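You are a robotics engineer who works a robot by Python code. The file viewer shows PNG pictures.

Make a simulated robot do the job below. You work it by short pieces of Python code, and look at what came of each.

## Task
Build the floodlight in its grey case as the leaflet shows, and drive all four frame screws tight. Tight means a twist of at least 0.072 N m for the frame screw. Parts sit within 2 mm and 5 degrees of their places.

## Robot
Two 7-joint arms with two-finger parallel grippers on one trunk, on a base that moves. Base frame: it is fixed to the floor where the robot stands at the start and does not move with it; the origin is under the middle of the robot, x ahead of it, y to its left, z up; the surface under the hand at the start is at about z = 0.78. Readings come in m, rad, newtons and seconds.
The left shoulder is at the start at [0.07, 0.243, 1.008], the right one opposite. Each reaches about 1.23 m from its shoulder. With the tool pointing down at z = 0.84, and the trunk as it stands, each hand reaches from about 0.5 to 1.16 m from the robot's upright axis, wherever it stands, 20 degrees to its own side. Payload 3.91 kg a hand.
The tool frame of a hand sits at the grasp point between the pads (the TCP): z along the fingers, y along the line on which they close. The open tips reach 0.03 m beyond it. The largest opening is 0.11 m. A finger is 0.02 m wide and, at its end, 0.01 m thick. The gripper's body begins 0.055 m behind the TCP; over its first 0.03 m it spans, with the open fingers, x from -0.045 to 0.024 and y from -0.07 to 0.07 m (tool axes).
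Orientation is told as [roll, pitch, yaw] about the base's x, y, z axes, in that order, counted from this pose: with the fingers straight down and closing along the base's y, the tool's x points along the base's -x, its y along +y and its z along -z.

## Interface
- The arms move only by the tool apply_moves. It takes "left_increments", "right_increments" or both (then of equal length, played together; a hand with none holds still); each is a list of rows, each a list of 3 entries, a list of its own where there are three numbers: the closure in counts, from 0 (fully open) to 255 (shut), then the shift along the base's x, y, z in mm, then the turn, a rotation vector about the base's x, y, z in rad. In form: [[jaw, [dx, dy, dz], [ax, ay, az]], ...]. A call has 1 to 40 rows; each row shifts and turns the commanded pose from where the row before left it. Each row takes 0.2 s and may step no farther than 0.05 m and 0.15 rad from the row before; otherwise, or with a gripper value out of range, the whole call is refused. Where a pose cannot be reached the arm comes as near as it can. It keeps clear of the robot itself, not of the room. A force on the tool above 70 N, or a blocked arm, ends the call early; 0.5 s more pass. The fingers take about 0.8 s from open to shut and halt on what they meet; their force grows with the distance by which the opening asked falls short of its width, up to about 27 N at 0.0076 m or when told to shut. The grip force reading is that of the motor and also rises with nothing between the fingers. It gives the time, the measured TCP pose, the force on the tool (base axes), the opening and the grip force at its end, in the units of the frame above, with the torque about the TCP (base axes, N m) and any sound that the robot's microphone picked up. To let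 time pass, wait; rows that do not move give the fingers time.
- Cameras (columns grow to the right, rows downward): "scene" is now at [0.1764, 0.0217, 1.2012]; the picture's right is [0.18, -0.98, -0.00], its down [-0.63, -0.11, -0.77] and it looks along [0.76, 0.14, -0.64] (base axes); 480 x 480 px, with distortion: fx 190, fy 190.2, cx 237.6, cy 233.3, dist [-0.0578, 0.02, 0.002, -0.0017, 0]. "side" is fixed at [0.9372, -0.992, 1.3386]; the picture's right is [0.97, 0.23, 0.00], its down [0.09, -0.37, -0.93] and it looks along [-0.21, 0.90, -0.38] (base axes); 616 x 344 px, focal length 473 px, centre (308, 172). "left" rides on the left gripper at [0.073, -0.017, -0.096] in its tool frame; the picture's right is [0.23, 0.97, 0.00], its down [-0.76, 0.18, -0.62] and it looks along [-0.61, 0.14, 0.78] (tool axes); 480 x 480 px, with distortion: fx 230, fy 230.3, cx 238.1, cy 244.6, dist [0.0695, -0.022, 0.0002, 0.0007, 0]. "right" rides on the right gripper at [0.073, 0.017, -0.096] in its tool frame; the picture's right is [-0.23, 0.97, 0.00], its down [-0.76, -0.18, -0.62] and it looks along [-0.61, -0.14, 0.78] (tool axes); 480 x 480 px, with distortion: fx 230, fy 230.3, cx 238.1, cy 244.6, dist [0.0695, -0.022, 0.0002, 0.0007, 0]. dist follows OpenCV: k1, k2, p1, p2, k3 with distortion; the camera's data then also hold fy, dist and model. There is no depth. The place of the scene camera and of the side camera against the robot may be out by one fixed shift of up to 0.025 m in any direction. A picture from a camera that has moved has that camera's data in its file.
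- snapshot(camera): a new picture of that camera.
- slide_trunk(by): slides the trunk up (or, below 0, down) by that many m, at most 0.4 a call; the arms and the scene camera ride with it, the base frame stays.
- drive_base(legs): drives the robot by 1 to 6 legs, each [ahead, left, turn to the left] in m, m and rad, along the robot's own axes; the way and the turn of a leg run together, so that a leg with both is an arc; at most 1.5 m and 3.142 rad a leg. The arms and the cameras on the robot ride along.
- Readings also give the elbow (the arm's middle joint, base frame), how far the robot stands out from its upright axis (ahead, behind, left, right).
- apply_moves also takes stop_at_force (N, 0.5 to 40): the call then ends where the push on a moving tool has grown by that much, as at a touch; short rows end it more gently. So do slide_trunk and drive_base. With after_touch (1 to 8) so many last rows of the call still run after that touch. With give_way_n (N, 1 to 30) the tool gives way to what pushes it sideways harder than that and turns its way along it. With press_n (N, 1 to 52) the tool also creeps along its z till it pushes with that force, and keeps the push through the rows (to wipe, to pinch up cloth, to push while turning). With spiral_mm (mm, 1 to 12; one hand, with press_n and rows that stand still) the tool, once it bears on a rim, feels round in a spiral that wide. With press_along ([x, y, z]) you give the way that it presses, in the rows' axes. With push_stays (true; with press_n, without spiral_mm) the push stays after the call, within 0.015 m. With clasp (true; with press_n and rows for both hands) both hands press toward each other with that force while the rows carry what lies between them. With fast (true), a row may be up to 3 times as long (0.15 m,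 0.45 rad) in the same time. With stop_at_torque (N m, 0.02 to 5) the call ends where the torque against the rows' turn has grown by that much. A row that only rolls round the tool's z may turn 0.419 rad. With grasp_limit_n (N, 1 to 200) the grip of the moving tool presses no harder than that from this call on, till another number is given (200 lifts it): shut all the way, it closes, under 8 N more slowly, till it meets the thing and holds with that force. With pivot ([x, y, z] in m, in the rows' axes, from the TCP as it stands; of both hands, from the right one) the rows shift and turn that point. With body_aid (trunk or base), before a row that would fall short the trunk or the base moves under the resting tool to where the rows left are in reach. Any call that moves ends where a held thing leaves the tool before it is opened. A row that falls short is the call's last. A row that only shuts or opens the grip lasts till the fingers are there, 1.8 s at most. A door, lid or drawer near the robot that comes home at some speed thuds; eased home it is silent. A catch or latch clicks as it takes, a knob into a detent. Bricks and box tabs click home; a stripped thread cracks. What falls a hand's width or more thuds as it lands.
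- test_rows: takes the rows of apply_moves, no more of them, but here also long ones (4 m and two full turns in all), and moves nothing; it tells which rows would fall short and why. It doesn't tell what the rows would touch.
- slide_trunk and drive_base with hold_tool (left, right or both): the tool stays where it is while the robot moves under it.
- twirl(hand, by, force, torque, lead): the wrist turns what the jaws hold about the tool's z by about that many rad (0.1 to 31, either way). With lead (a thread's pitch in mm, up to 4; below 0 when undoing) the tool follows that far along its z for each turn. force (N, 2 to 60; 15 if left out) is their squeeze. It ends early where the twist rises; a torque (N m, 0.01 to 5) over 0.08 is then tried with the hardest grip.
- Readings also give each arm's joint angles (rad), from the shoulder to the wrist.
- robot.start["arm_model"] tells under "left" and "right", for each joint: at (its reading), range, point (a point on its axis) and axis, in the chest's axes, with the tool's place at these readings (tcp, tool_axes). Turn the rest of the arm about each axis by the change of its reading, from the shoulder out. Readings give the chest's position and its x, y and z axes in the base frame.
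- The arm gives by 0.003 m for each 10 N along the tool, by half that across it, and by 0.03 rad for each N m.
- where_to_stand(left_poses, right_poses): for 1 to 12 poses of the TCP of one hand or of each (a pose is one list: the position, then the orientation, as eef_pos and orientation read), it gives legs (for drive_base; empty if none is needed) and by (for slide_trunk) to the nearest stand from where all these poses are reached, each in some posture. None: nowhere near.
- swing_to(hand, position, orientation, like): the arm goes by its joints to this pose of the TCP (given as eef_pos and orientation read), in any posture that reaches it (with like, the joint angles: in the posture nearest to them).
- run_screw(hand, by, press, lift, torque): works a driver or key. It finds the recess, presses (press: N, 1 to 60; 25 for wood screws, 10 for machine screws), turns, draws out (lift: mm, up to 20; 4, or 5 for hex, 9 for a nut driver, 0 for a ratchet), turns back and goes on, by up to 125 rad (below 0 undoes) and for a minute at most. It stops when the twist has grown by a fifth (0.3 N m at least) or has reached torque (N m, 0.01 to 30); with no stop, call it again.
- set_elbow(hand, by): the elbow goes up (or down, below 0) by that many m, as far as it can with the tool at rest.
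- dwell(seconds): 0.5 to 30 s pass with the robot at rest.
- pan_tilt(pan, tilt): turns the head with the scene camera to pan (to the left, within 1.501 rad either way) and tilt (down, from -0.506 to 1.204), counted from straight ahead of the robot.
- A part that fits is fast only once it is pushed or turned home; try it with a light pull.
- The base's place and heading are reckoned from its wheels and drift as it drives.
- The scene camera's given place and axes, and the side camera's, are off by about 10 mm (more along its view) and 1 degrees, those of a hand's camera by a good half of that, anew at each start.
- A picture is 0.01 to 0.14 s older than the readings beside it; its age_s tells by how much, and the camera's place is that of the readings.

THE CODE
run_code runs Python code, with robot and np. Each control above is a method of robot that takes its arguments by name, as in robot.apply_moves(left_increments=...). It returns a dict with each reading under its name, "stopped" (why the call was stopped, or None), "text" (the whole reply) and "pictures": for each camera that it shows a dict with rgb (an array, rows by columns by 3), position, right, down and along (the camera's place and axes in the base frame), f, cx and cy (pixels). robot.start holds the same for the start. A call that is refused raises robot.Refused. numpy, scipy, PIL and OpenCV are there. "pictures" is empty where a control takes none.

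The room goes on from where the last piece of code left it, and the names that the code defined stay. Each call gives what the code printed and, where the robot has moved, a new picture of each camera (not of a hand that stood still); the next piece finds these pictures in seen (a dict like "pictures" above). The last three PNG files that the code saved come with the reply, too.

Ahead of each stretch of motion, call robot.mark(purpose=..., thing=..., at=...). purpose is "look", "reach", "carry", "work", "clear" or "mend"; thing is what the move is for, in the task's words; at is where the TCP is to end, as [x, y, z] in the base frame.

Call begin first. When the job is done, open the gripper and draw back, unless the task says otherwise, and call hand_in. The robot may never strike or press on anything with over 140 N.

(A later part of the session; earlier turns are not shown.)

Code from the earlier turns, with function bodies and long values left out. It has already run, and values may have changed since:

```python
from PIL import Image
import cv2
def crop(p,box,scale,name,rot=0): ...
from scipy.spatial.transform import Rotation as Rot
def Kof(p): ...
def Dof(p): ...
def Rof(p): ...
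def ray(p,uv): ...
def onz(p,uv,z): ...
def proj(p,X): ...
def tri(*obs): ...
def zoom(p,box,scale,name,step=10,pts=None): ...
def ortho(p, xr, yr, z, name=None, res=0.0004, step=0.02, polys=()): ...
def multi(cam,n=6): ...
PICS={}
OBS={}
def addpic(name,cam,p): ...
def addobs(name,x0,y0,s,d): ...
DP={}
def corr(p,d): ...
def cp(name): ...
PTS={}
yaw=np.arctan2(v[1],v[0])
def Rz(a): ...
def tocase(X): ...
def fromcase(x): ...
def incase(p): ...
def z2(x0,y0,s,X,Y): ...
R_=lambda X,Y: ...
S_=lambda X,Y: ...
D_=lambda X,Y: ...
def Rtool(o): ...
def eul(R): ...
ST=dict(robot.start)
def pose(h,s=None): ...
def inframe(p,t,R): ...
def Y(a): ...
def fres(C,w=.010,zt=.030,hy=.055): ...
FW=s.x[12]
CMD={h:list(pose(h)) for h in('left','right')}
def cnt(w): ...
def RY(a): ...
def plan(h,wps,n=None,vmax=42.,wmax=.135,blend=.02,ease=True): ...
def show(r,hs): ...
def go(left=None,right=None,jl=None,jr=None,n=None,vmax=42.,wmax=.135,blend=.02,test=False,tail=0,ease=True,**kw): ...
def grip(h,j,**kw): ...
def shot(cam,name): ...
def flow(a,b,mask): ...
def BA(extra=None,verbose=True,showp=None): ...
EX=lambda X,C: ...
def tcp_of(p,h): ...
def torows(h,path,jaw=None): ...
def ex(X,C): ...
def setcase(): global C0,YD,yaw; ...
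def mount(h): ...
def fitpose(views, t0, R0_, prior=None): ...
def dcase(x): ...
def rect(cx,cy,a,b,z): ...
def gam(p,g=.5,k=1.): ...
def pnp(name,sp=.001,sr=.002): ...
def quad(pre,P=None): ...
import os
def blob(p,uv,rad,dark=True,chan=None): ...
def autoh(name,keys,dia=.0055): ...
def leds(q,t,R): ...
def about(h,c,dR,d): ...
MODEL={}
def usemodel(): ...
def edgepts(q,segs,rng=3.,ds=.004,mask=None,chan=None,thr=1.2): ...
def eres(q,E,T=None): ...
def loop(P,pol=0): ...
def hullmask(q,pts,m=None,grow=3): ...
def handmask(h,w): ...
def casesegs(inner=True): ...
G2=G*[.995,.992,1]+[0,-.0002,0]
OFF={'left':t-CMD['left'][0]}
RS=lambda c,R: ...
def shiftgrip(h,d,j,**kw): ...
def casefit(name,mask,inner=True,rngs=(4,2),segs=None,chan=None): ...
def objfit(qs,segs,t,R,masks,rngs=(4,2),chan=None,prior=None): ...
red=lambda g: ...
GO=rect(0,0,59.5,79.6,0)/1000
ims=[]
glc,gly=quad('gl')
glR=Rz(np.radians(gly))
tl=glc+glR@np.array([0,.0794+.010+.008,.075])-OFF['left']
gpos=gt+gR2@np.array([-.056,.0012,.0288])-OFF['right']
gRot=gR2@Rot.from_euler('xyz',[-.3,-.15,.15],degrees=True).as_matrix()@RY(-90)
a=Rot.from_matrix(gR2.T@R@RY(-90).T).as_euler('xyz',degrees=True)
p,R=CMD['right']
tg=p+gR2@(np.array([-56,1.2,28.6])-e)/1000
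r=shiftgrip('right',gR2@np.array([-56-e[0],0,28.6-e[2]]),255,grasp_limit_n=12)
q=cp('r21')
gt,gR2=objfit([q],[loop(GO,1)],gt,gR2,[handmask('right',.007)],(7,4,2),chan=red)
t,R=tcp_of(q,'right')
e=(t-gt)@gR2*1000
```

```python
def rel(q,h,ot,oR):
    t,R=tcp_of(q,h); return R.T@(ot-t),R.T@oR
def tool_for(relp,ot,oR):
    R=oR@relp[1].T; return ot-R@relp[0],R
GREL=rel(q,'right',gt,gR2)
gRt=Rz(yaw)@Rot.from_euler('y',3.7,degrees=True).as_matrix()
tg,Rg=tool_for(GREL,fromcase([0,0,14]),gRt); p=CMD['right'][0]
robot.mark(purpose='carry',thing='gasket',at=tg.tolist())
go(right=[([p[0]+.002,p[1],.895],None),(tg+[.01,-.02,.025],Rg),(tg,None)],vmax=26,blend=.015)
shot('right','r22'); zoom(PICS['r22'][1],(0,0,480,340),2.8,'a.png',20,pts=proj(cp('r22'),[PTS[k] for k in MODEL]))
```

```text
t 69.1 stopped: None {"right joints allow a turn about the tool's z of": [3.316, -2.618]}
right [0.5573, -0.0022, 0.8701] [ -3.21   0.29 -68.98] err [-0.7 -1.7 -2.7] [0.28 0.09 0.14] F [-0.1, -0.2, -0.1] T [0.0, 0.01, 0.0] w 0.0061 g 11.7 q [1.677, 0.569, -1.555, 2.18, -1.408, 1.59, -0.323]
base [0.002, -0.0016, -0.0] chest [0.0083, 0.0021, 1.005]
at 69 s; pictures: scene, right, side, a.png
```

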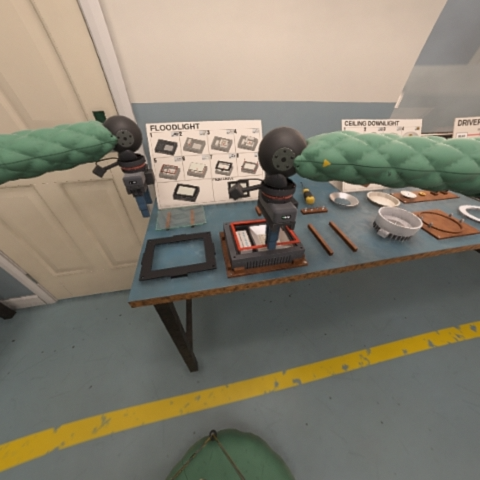

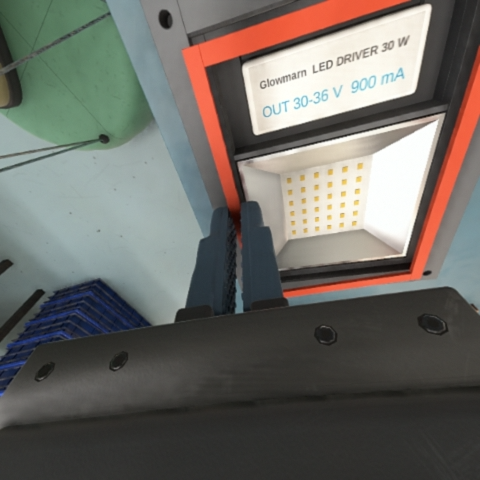

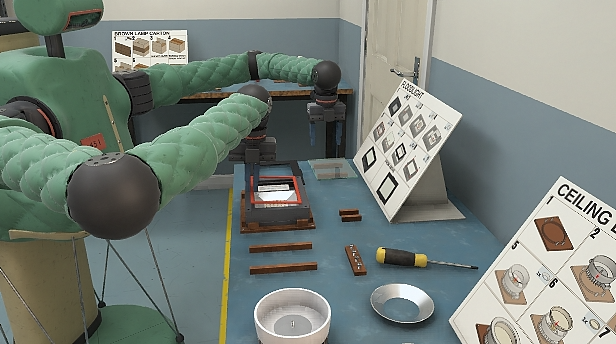

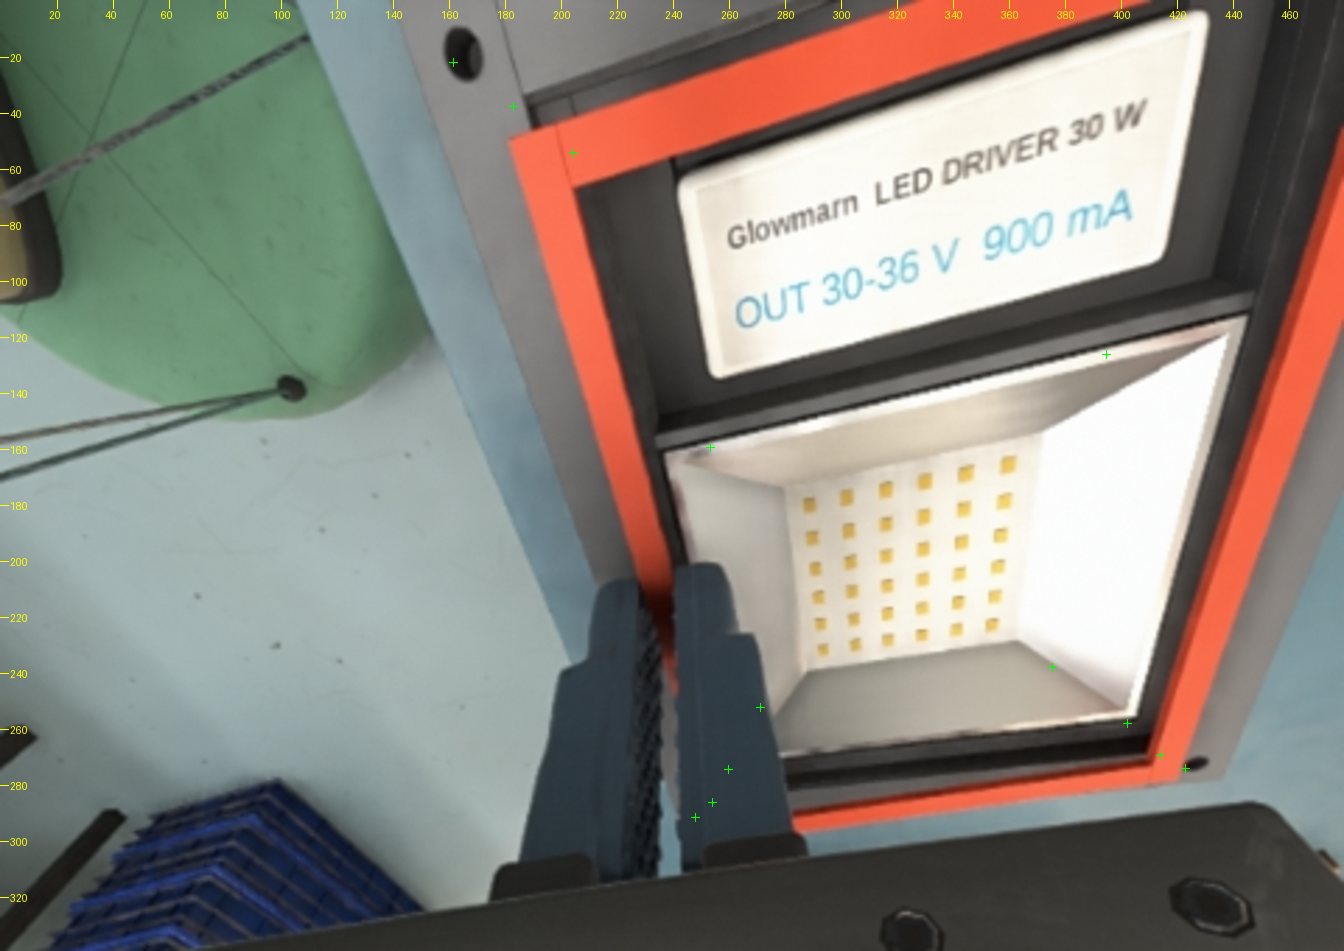

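```python
LED=fromcase((G2@Rz(np.radians(-.33)).T)*1000+[-.25,-25.05,-23.4])
for i in range(36): PTS['L%d'%i]=LED[i]
def autoled(name,idx=range(36)):
    q=cp(name)
    for i in idx:
        uv=proj(q,LED[i])[0]; b=blob(q,blob(q,uv,6,chan=lambda g:g[...,2])[0],6,chan=lambda g:g[...,2])[0]
        if np.linalg.norm(b-uv)<2.5: OBS[(name,'L%d'%i)]=b
addobs('r22',0,0,2.8,dict(hNL=(463,53.5),hFR=(1196,763.5),cNL=(523,95),L5=(810,505),L35=(1008,465),L0=(823,650),L30=(992,625)))
pnp('r22',.004,.003); autoled('r22')
def redmask(name,h='right',w=.007):
    m=handmask(h,w); m|=cv2.dilate((red(PICS[name][1]['rgb'].astype(float))>60).astype('u1'),np.ones((7,7))); return m
q=casefit('r22',redmask('r22'),inner=False,rngs=(2,))
gt,gR2=objfit([q],[loop(GO,1)],tcp_of(q,'right')[0]+tcp_of(q,'right')[1]@GREL[0],tcp_of(q,'right')[1]@GREL[1],[handmask('right',.007)],(6,3,2),chan=red)
t,R=tcp_of(q,'right'); print((t-gt)@gR2*1000,tocase(t),(t-CMD['right'][0])*1000)
print(tocase(GO@gR2.T+gt))
GI=rect(0,0,52.5,72.6,0)/1000
gt3,gR3=objfit([q],[loop(GO,1)+loop(GI,-1)],gt,gR2,[handmask('right',.007)],(3,2),chan=red);print(tocase(GO@gR3.T+gt3))
ortho(inframe(q,gt3,gR3),(-.08,.07),(-.09,.09),0,'a.png',res=.00015,step=.01,polys=[GO,GI]);
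```

```text
r22 pnp [-1.7  1.1  0.5  0.1 -1.5  2.3] {'hNL': 0.5, 'hFR': 0.2, 'cNL': 0.5, 'L5': 0.3, 'L35': 0.1, 'L0': 0.2, 'L30': 0.2}
r22 71 med 0.17 [-1.8  1.   0.9  0.4 -0.3  1.5]
obj [75] med 0.0 in case [-1.32 -3.64 12.11] [ 0.22  3.43 -0.01]
[-55.6643   0.0206  27.7004] [-55.2302  -3.7135  43.0879] [ 0.1745 -4.0334 -1.9881]
[[-60.6837  75.9714  15.9682]
 [ 58.1031  75.9496   8.8483]
 [ 58.0377 -83.2493   8.2452]
 [-60.7491 -83.2274  15.3651]]
obj [138] med 0.14 in case [-1.27 -3.6  11.93] [0.32 3.3  0.01]
[[-60.6589  75.9865  15.8071]
 [ 58.1433  76.0123   8.9494]
 [ 58.1262 -83.1852   8.0541]
 [-60.6761 -83.2109  14.9118]]
at 69 s; pictures: a.png
```

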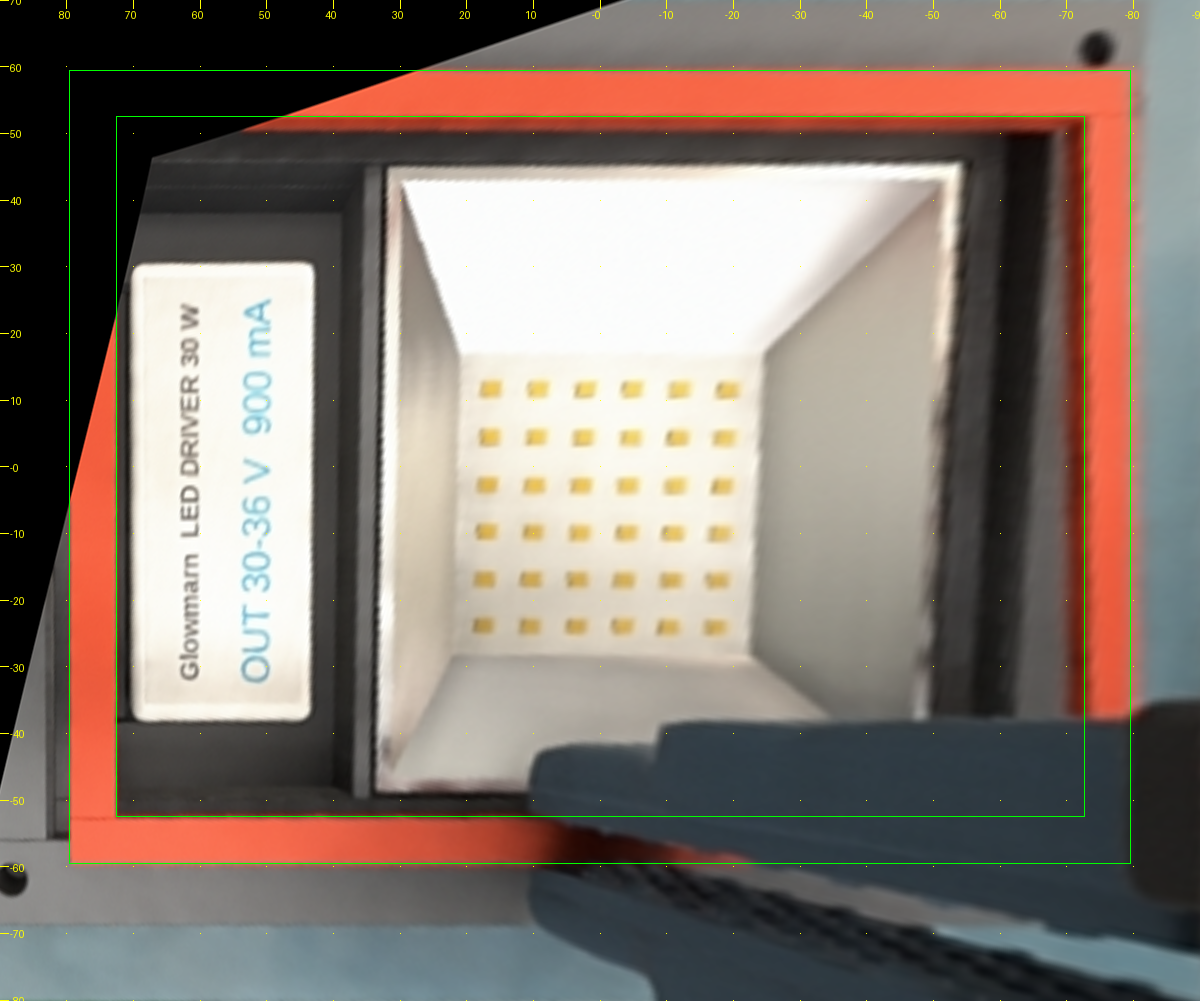

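```python
def handmask(h,w):
    q=mount(h); m=np.zeros((480,480),'u1')
    for s in(-1,1): hullmask(q,[[x,s*(w/2+y),z] for x in(-.01,.01) for (y,z) in((0,.031),(.011,.031),(.016,.003),(.016,-.05),(0,-.05))],m)
    P_=[[0,345],[200,315],[330,298],[450,283],[480,300]] if h=='right' else [[0,273],[120,287],[300,315],[480,340]]
    cv2.fillPoly(m,[np.array(P_+[[480,480],[0,480]])],1); return m
for n in('r18','r19','r20','r21','r22'):
    pass
gt,gR2=objfit([q],[loop(GO,1)],gt,gR2,[handmask('right',.007)],(3,2),chan=red); print(tocase(GO@gR2.T+gt))
t,R=tcp_of(q,'right'); print((t-gt)@gR2*1000,Rot.from_matrix(gR2.T@R@RY(-90).T).as_euler('xyz',degrees=True))
ortho(inframe(q,gt,gR2),(-.08,.07),(-.09,.09),0,'a.png',res=.00015,step=.01,polys=[GO,GI]);
```

```text
obj [75] med 0.0 in case [-1.33 -3.64 12.11] [ 0.21  3.42 -0.02]
[[-60.6875  75.9759  15.9482]
 [ 58.101   75.9441   8.8557]
 [ 58.023  -83.2548   8.2628]
 [-60.7654 -83.223   15.3553]]
[-55.6487   0.0149  27.7151] [ 0.0726 -0.2776 -0.1194]
at 69 s; pictures: a.png
```

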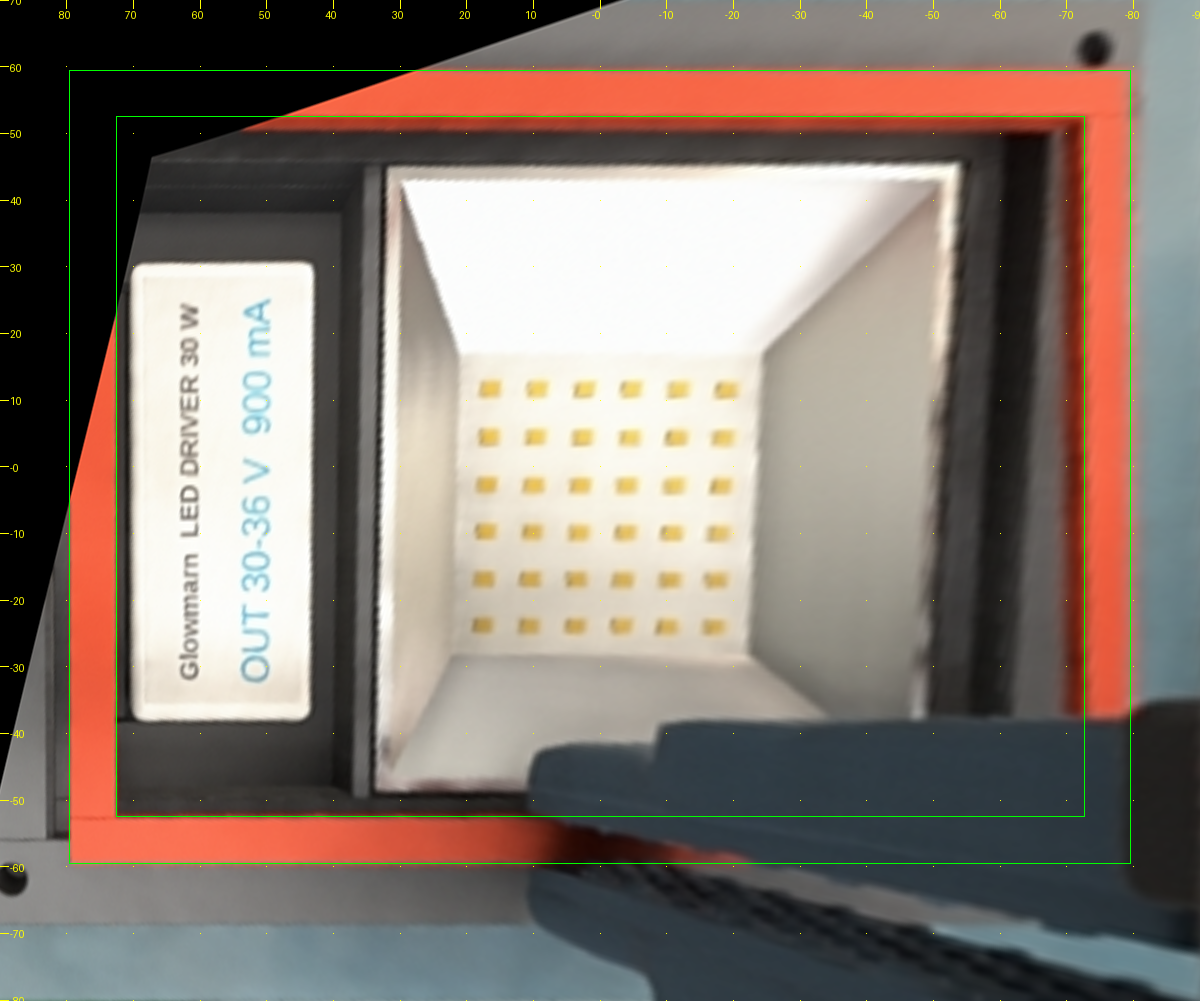

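```python
dR=Rz(yaw)@Rot.from_euler('xyz',[-.2,.3,0],degrees=True).as_matrix()@Rz(-yaw)
p2,R2=about('right',gt,dR,dcase([1.1,3.8,-10.3]))
robot.mark(purpose='carry',thing='gasket',at=p2.tolist())
r=go(right=[(p2+[0,0,.007],R2),(p2,None)],vmax=3,blend=.001,stop_at_force=2.5)
def measg(name,prev,w=.007):
    global gt,gR2
    shot('right',name); DP[name]=DP[prev].copy()
    autoh(name,['hNL']); autoled(name); pnp(name,.004,.003) if False else None
    q=casefit(name,redmask(name,w=w),inner=False,rngs=(2,)); autoled(name); q=casefit(name,redmask(name,w=w),inner=False,rngs=(2,))
    return q
q=measg('r23','r22'); t,R=tcp_of(q,'right')
gt,gR2=objfit([q],[loop(GO,1)],t+R@GREL[0],R@GREL[1],[handmask('right',.007)],(6,3,2),chan=red)
print((t-gt)@gR2*1000,tocase(t),(t-CMD['right'][0])*1000); print(tocase(GO@gR2.T+gt))
zoom(q,(0,0,480,340),2.8,'a.png',20,pts=proj(q,[PTS[k] for k in MODEL]))
```

```text
t 70.6 stopped: None {"right joints allow a turn about the tool's z of": [3.316, -2.618]}
right [0.5581, 0.0026, 0.862] [ -3.15   0.4  -69.21] err [ 0.3 -1.1 -0.7] [ 0.7  -0.14 -0.09] F [-0.3, -0.5, -0.1] T [0.0, 0.01, -0.02] w 0.0061 g 12.5 q [1.667, 0.56, -1.562, 2.178, -1.424, 1.583, -0.318]
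base [0.002, -0.0016, -0.0] chest [0.0084, 0.002, 1.005]
hNL [159.3  33.2] [1.2 3.7] 8.3
r23 36 med 0.12 [-1.5  0.4  0.1  0.  -3.7  0. ]
r23 37 med 0.15 [-1.5  0.3  0.1 -0.3 -3.6  0.3]
obj [74] med 0.01 in case [0.19 0.86 3.77] [ 0.37  2.57 -0.21]
[-55.1654   0.0816  27.7364] [-53.6807   0.954   33.9545] [ 0.1622 -3.2319 -1.0831]
[[-58.9465  80.6669   6.9471]
 [ 59.933   80.2409   1.6103]
 [ 59.3171 -78.9547   0.597 ]
 [-59.5624 -78.5287   5.9338]]
at 71 s; pictures: scene, right, side, a.png
```

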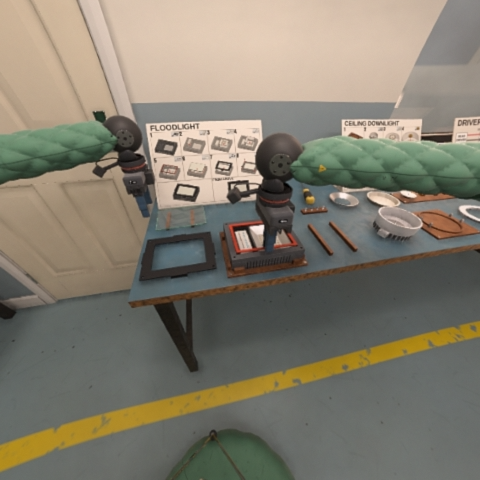

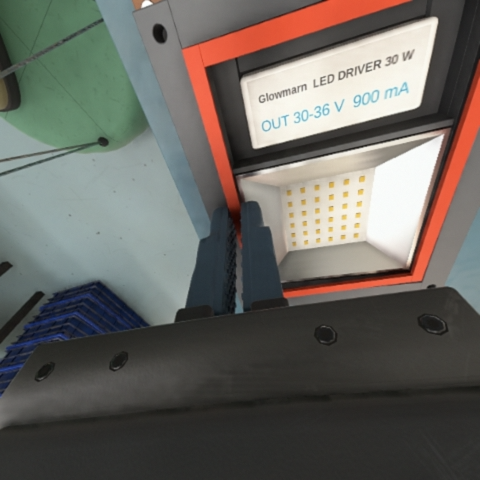

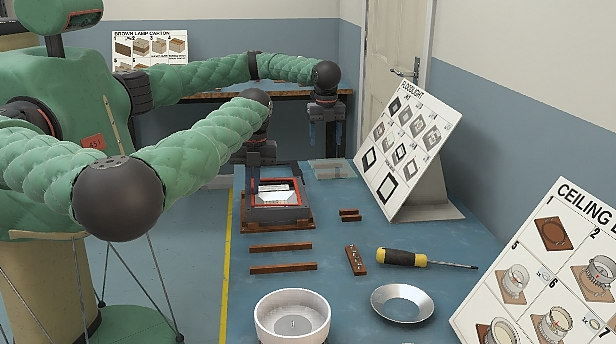

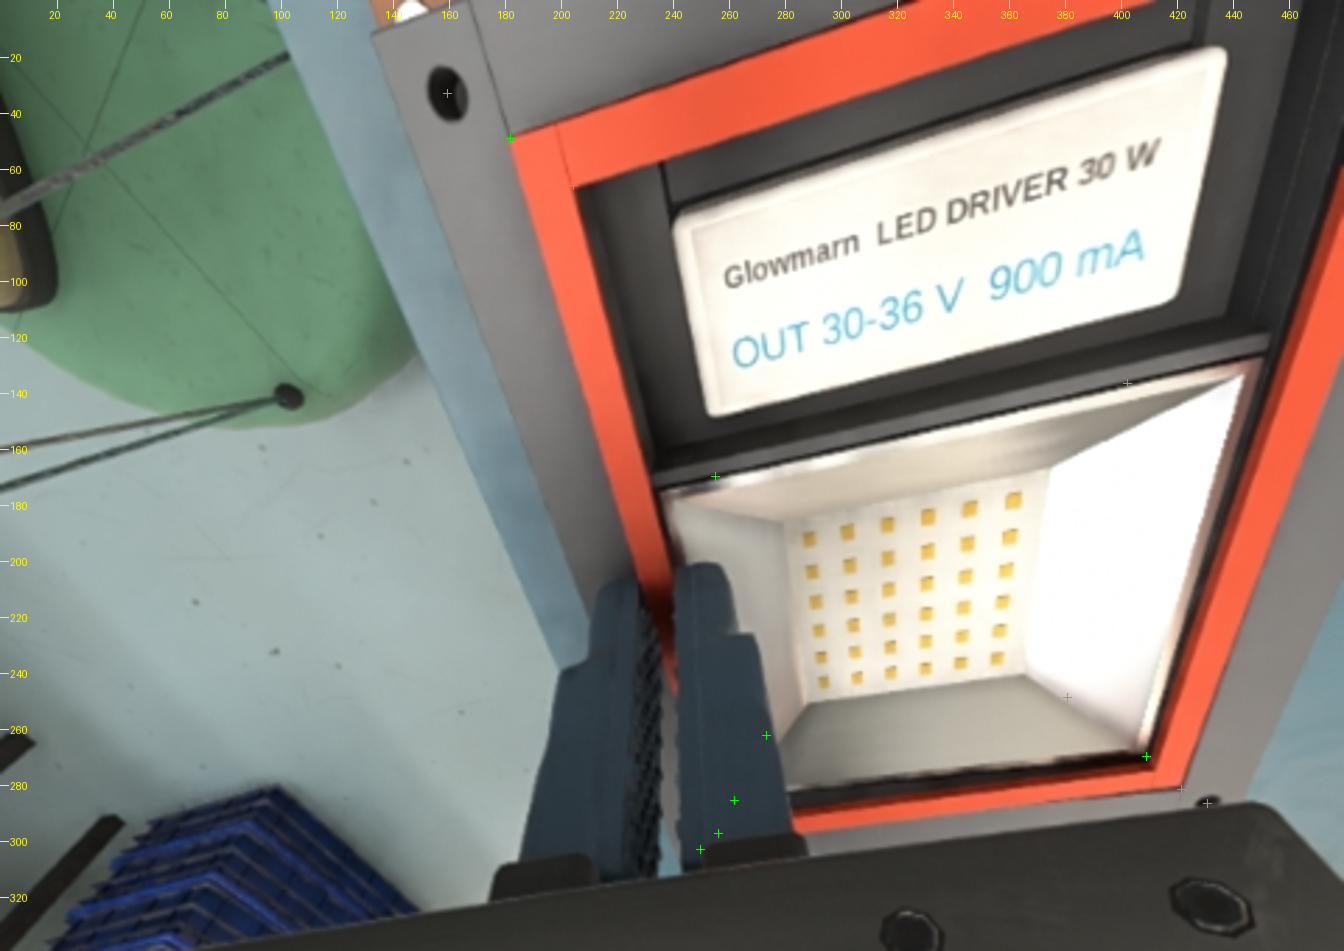

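```python
GREL=rel(q,'right',gt,gR2)
dR=Rz(yaw)@Rot.from_euler('xyz',[-.3,1.3,.2],degrees=True).as_matrix()@Rz(-yaw)
piv=gt+gR2@np.array([-.056,0,0])
p1,R1=about('right',gt,Rz(np.radians(.2)),dcase([-.9,-.9,0]))
p2,R2=about('right',piv,dR,dcase([-.9,-1.1,-.8]))
robot.mark(purpose='carry',thing='gasket',at=p2.tolist())
r=go(right=[(p1,R1),(p2,R2)],vmax=.7,wmax=.008,blend=0,stop_at_force=2.5)
q=measg('r24','r23'); t,R=tcp_of(q,'right')
gt,gR2=objfit([q],[loop(GO,1)],t+R@GREL[0],R@GREL[1],[handmask('right',.007)],(6,3,2),chan=red)
print((t-gt)@gR2*1000,tocase(t),(t-CMD['right'][0])*1000); print(tocase(GO@gR2.T+gt))
zoom(gam(q,.8),(140,0,480,320),3.6,'a.png',20,pts=proj(q,[PTS[k] for k in MODEL]))
```

```text
t 72.2 stopped: None {"right joints allow a turn about the tool's z of": [3.84, -2.618]}
right [0.557, -0.0003, 0.8615] [ -4.41   0.06 -68.98] err [-0.9 -3.  -0.3] [ 0.67 -0.18 -0.07] F [0.4, 0.6, -1.0] T [-0.01, 0.0, 0.01] w 0.0061 g 12.4 q [1.667, 0.557, -1.564, 2.169, -1.407, 1.595, -0.323]
base [0.002, -0.0016, -0.0] chest [0.0084, 0.0021, 1.005]
hNL [159.2  29.4] [-5.4 -3.3] 8.4
r24 33 med 0.07 [-0.4  0.2  1.9 -0.5 -1.4  1.1]
r24 55 med 0.09 [-0.5 -0.   2.1 -1.1 -0.8  2.3]
obj [74] med 0.03 in case [-0.33 -0.14  2.11] [ 0.16  3.7  -0.13]
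[-55.1565   0.1061  27.6871] [-53.5838   0.006   33.2949] [ 0.4993 -3.1147 -0.8494]
[[-59.5128  79.5889   6.163 ]
 [ 59.2388  79.3232  -1.516 ]
 [ 58.8547 -79.8757  -1.9508]
 [-59.897  -79.6101   5.7282]]
at 72 s; pictures: scene, side, a.png
```

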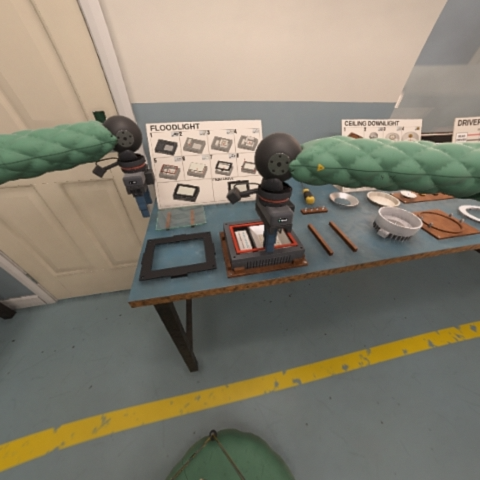

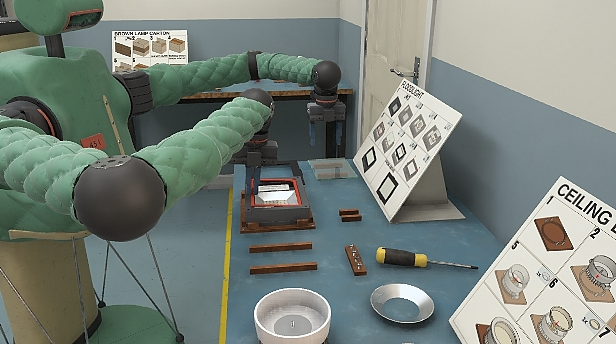

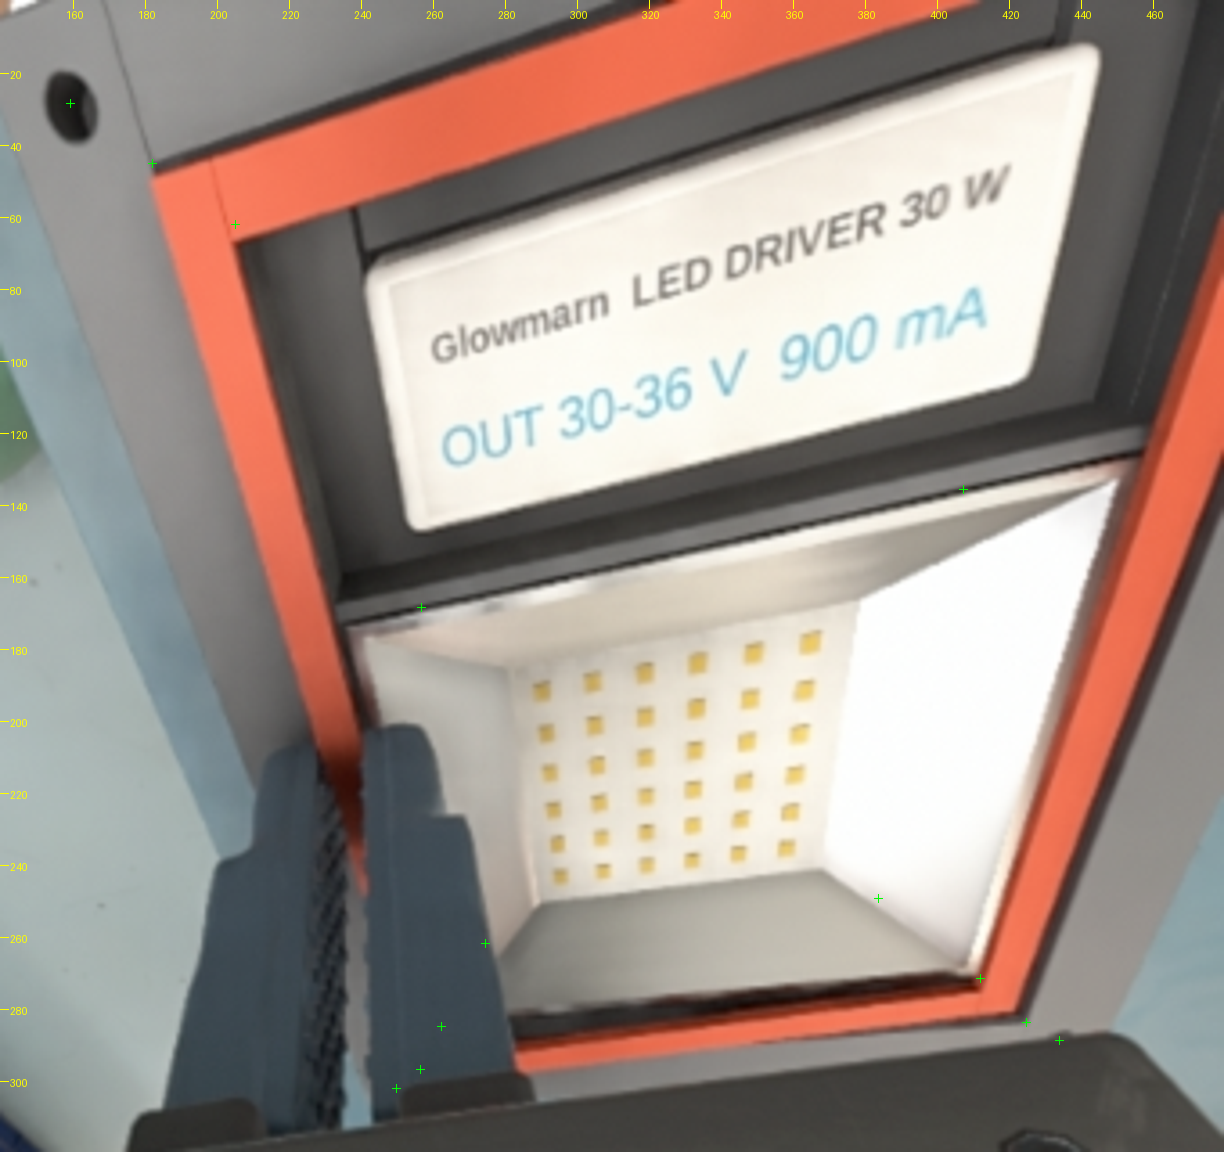

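```python
dR=Rz(yaw)@Rot.from_euler('xyz',[-.1,.8,.12],degrees=True).as_matrix()@Rz(-yaw)
piv=gt+gR2@np.array([-.056,0,0])
p2,R2=about('right',piv,dR,dcase([.65,.1,-.2]))
robot.mark(purpose='carry',thing='gasket',at=p2.tolist())
r=go(right=[(p2,R2)],n=2,blend=0)
q=measg('r25','r24'); t,R=tcp_of(q,'right')
gt,gR2=objfit([q],[loop(GO,1)],t+R@GREL[0],R@GREL[1],[handmask('right',.007)],(6,3,2),chan=red); cc=tocase(GO@gR2.T+gt); print(cc)
assert cc[:,0].min()>-59.7 and abs(cc[:,1]).max()<80.5
robot.mark(purpose='clear',thing='gasket',at=p2.tolist())
grip('right',cnt(16),grasp_limit_n=200); ST.update(robot.dwell(seconds=.5))
q=measg('r26','r25',.016)
gt,gR2=objfit([q],[loop(GO,1)],fromcase([0,0,-4]),Rz(yaw),[handmask('right',.016)],(6,3,2),chan=red); print(tocase(GO@gR2.T+gt))
zoom(gam(q,.8),(140,0,480,320),3.6,'a.png',20,pts=proj(q,[PTS[k] for k in MODEL]))
```

```text
t 72.8 stopped: None {"right joints allow a turn about the tool's z of": [4.014, -2.618]}
right [0.5589, 0.0015, 0.8612] [ -5.5   -0.46 -68.98] err [ 0.1 -1.7 -0.4] [ 0.18 -0.06 -0.2 ] F [-0.4, -0.7, 0.8] T [0.06, 0.02, 0.04] w 0.0061 g 12.7 q [1.667, 0.548, -1.566, 2.159, -1.395, 1.606, -0.326]
base [0.002, -0.0016, -0.0] chest [0.0084, 0.0021, 1.005]
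hNL [158.3  29. ] [3.5 4.1] 8.4
r25 25 med 0.13 [-0.7  1.2 -0.   3.1 -2.9  3.1]
r25 62 med 0.1 [-1.3  1.5  0.4  5.   0.7  3.9]
obj [74] med 0.01 in case [-0.09 -0.21  1.46] [-0.08  4.02 -0.07]
[[-59.3624  79.4602   5.5184]
 [ 59.3451  79.3244  -2.8186]
 [ 59.1788 -79.8754  -2.5919]
 [-59.5287 -79.7395   5.7451]]
t 73.4 stopped: None {'left_mean force': [-0.14, -0.37, -0.27], 'right_mean force': [-0.21, 0.39, -0.1], "right joints allow a turn about the tool's z of": [4.014, -2.618]}
right [0.5592, 0.0012, 0.8607] [ -5.61  -0.46 -68.98] err [ 0.4 -2.  -0.9] [ 0.14  0.04 -0.2 ] F [0.7, 0.4, -0.1] T [-0.01, -0.01, 0.03] w 0.0161 g 0.1 q [1.665, 0.55, -1.567, 2.157, -1.395, 1.606, -0.326]
base [0.002, -0.0016, -0.0] chest [0.0084, 0.0022, 1.005]
hNL [156.   30.5] [-0.9  4. ] 8.5
r26 68 med 0.1 [-0.3 -0.  -0.5 -0.8 -2.8  2.3]
r26 87 med 0.18 [-0.4  0.2 -0.2  0.4 -1.4  2.4]
obj [88] med 0.02 in case [ 0.33  0.   -2.75] [ 0.08  0.06 -0.04]
[[-59.1116  79.6465  -2.574 ]
 [ 59.8883  79.5606  -2.7047]
 [ 59.7731 -79.6392  -2.9321]
 [-59.2268 -79.5532  -2.8014]]
at 74 s; pictures: scene, right, side, a.png
```

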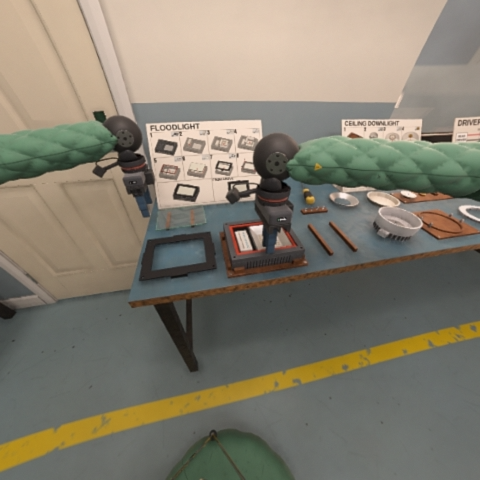

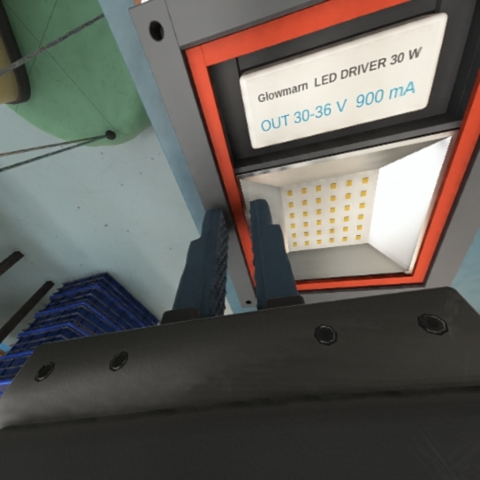

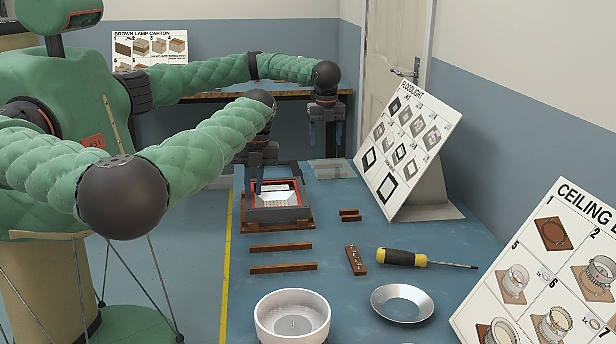

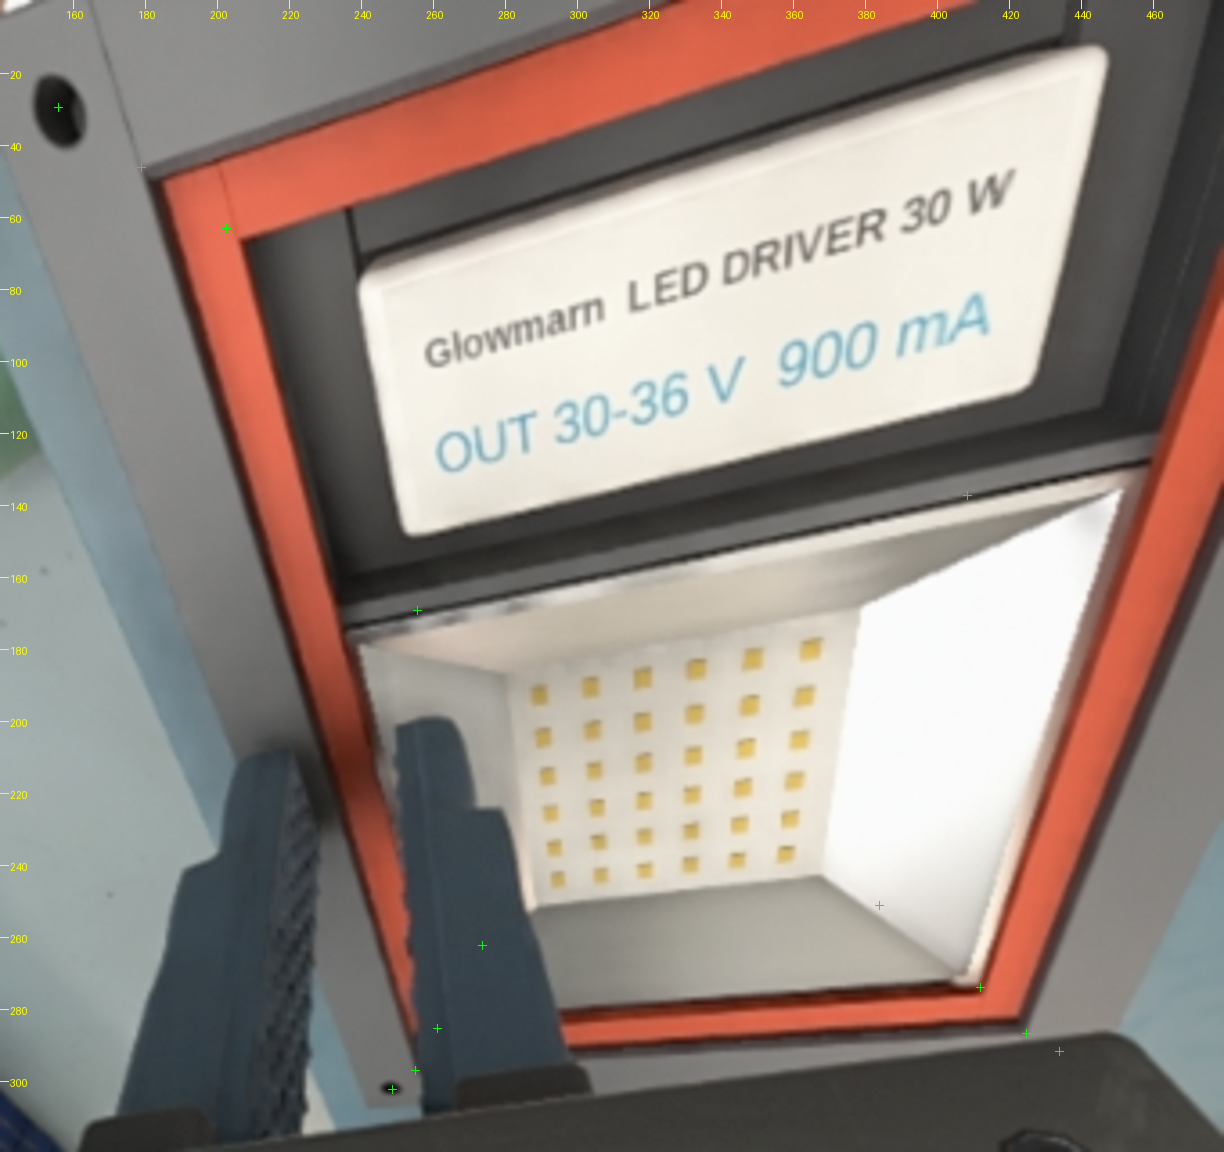

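```python
def RX_(a): return Rot.from_euler('x',a,degrees=True).as_matrix()
OFF['right']=np.array([0,-.002,-.001])
RL=glR@RX_(-1.2)@RY(-90); RR=glR@RX_(1.2)@RY(-90)
tl=glc+glR@np.array([0,.0794+.0112+.007,.052])-OFF['left']; tr=glc+glR@np.array([0,-.0794-.0083-.007,.052])-OFF['right']
p=CMD['right'][0]
robot.mark(purpose='reach',thing='glass',at=tr.tolist())
JDELAY=[2]
go(left=[(tl,RL)],right=[(p+[.003,.003,.035],None),(tr+[-.02,-.03,.045],RR),(tr,None)],jr=cnt(70),vmax=34); JDELAY=[0]
shot('left','l10');shot('right','r27');shot('side','d4');shot('scene','s5')
GLX=rect(0,0,59.15,79.4,0)/1000
for n,f in(('l10','a.png'),('r27','b.png')): zoom(PICS[n][1],(0,0,480,340),2.8,f,20,pts=proj(cp(n),GLX@glR.T+glc))
```

```text
t 76.8 stopped: None {"left joints allow a turn about the tool's z of": [2.618, -3.316], "right joints allow a turn about the tool's z of": [3.665, -2.269]}
left [0.6595, 0.3856, 0.8444] [ -0.23  -1.38 -65.49] err [-1.3 -2.  -1.4] [-0.25  0.14  0.42] F [0.4, 0.3, 0.1] T [-0.02, -0.01, 0.0] w 0.0701 g 0.1 q [1.592, 1.215, -1.522, 2.066, 1.609, -1.604, -0.29]
right [0.7391, 0.2109, 0.8458] [ -0.06   1.32 -66.23] err [ 1.8 -1.2 -1. ] [ 0.08  0.1  -0.31] F [-0.7, -0.6, -0.6] T [0.02, -0.02, -0.01] w 0.0694 g 0.1 q [1.642, 0.145, -1.587, 1.545, -1.496, 1.539, -0.586]
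base [0.002, -0.0016, -0.0] chest [0.0098, 0.0048, 1.006]
at 77 s; pictures: scene, right, left, side, a.png, b.png
```

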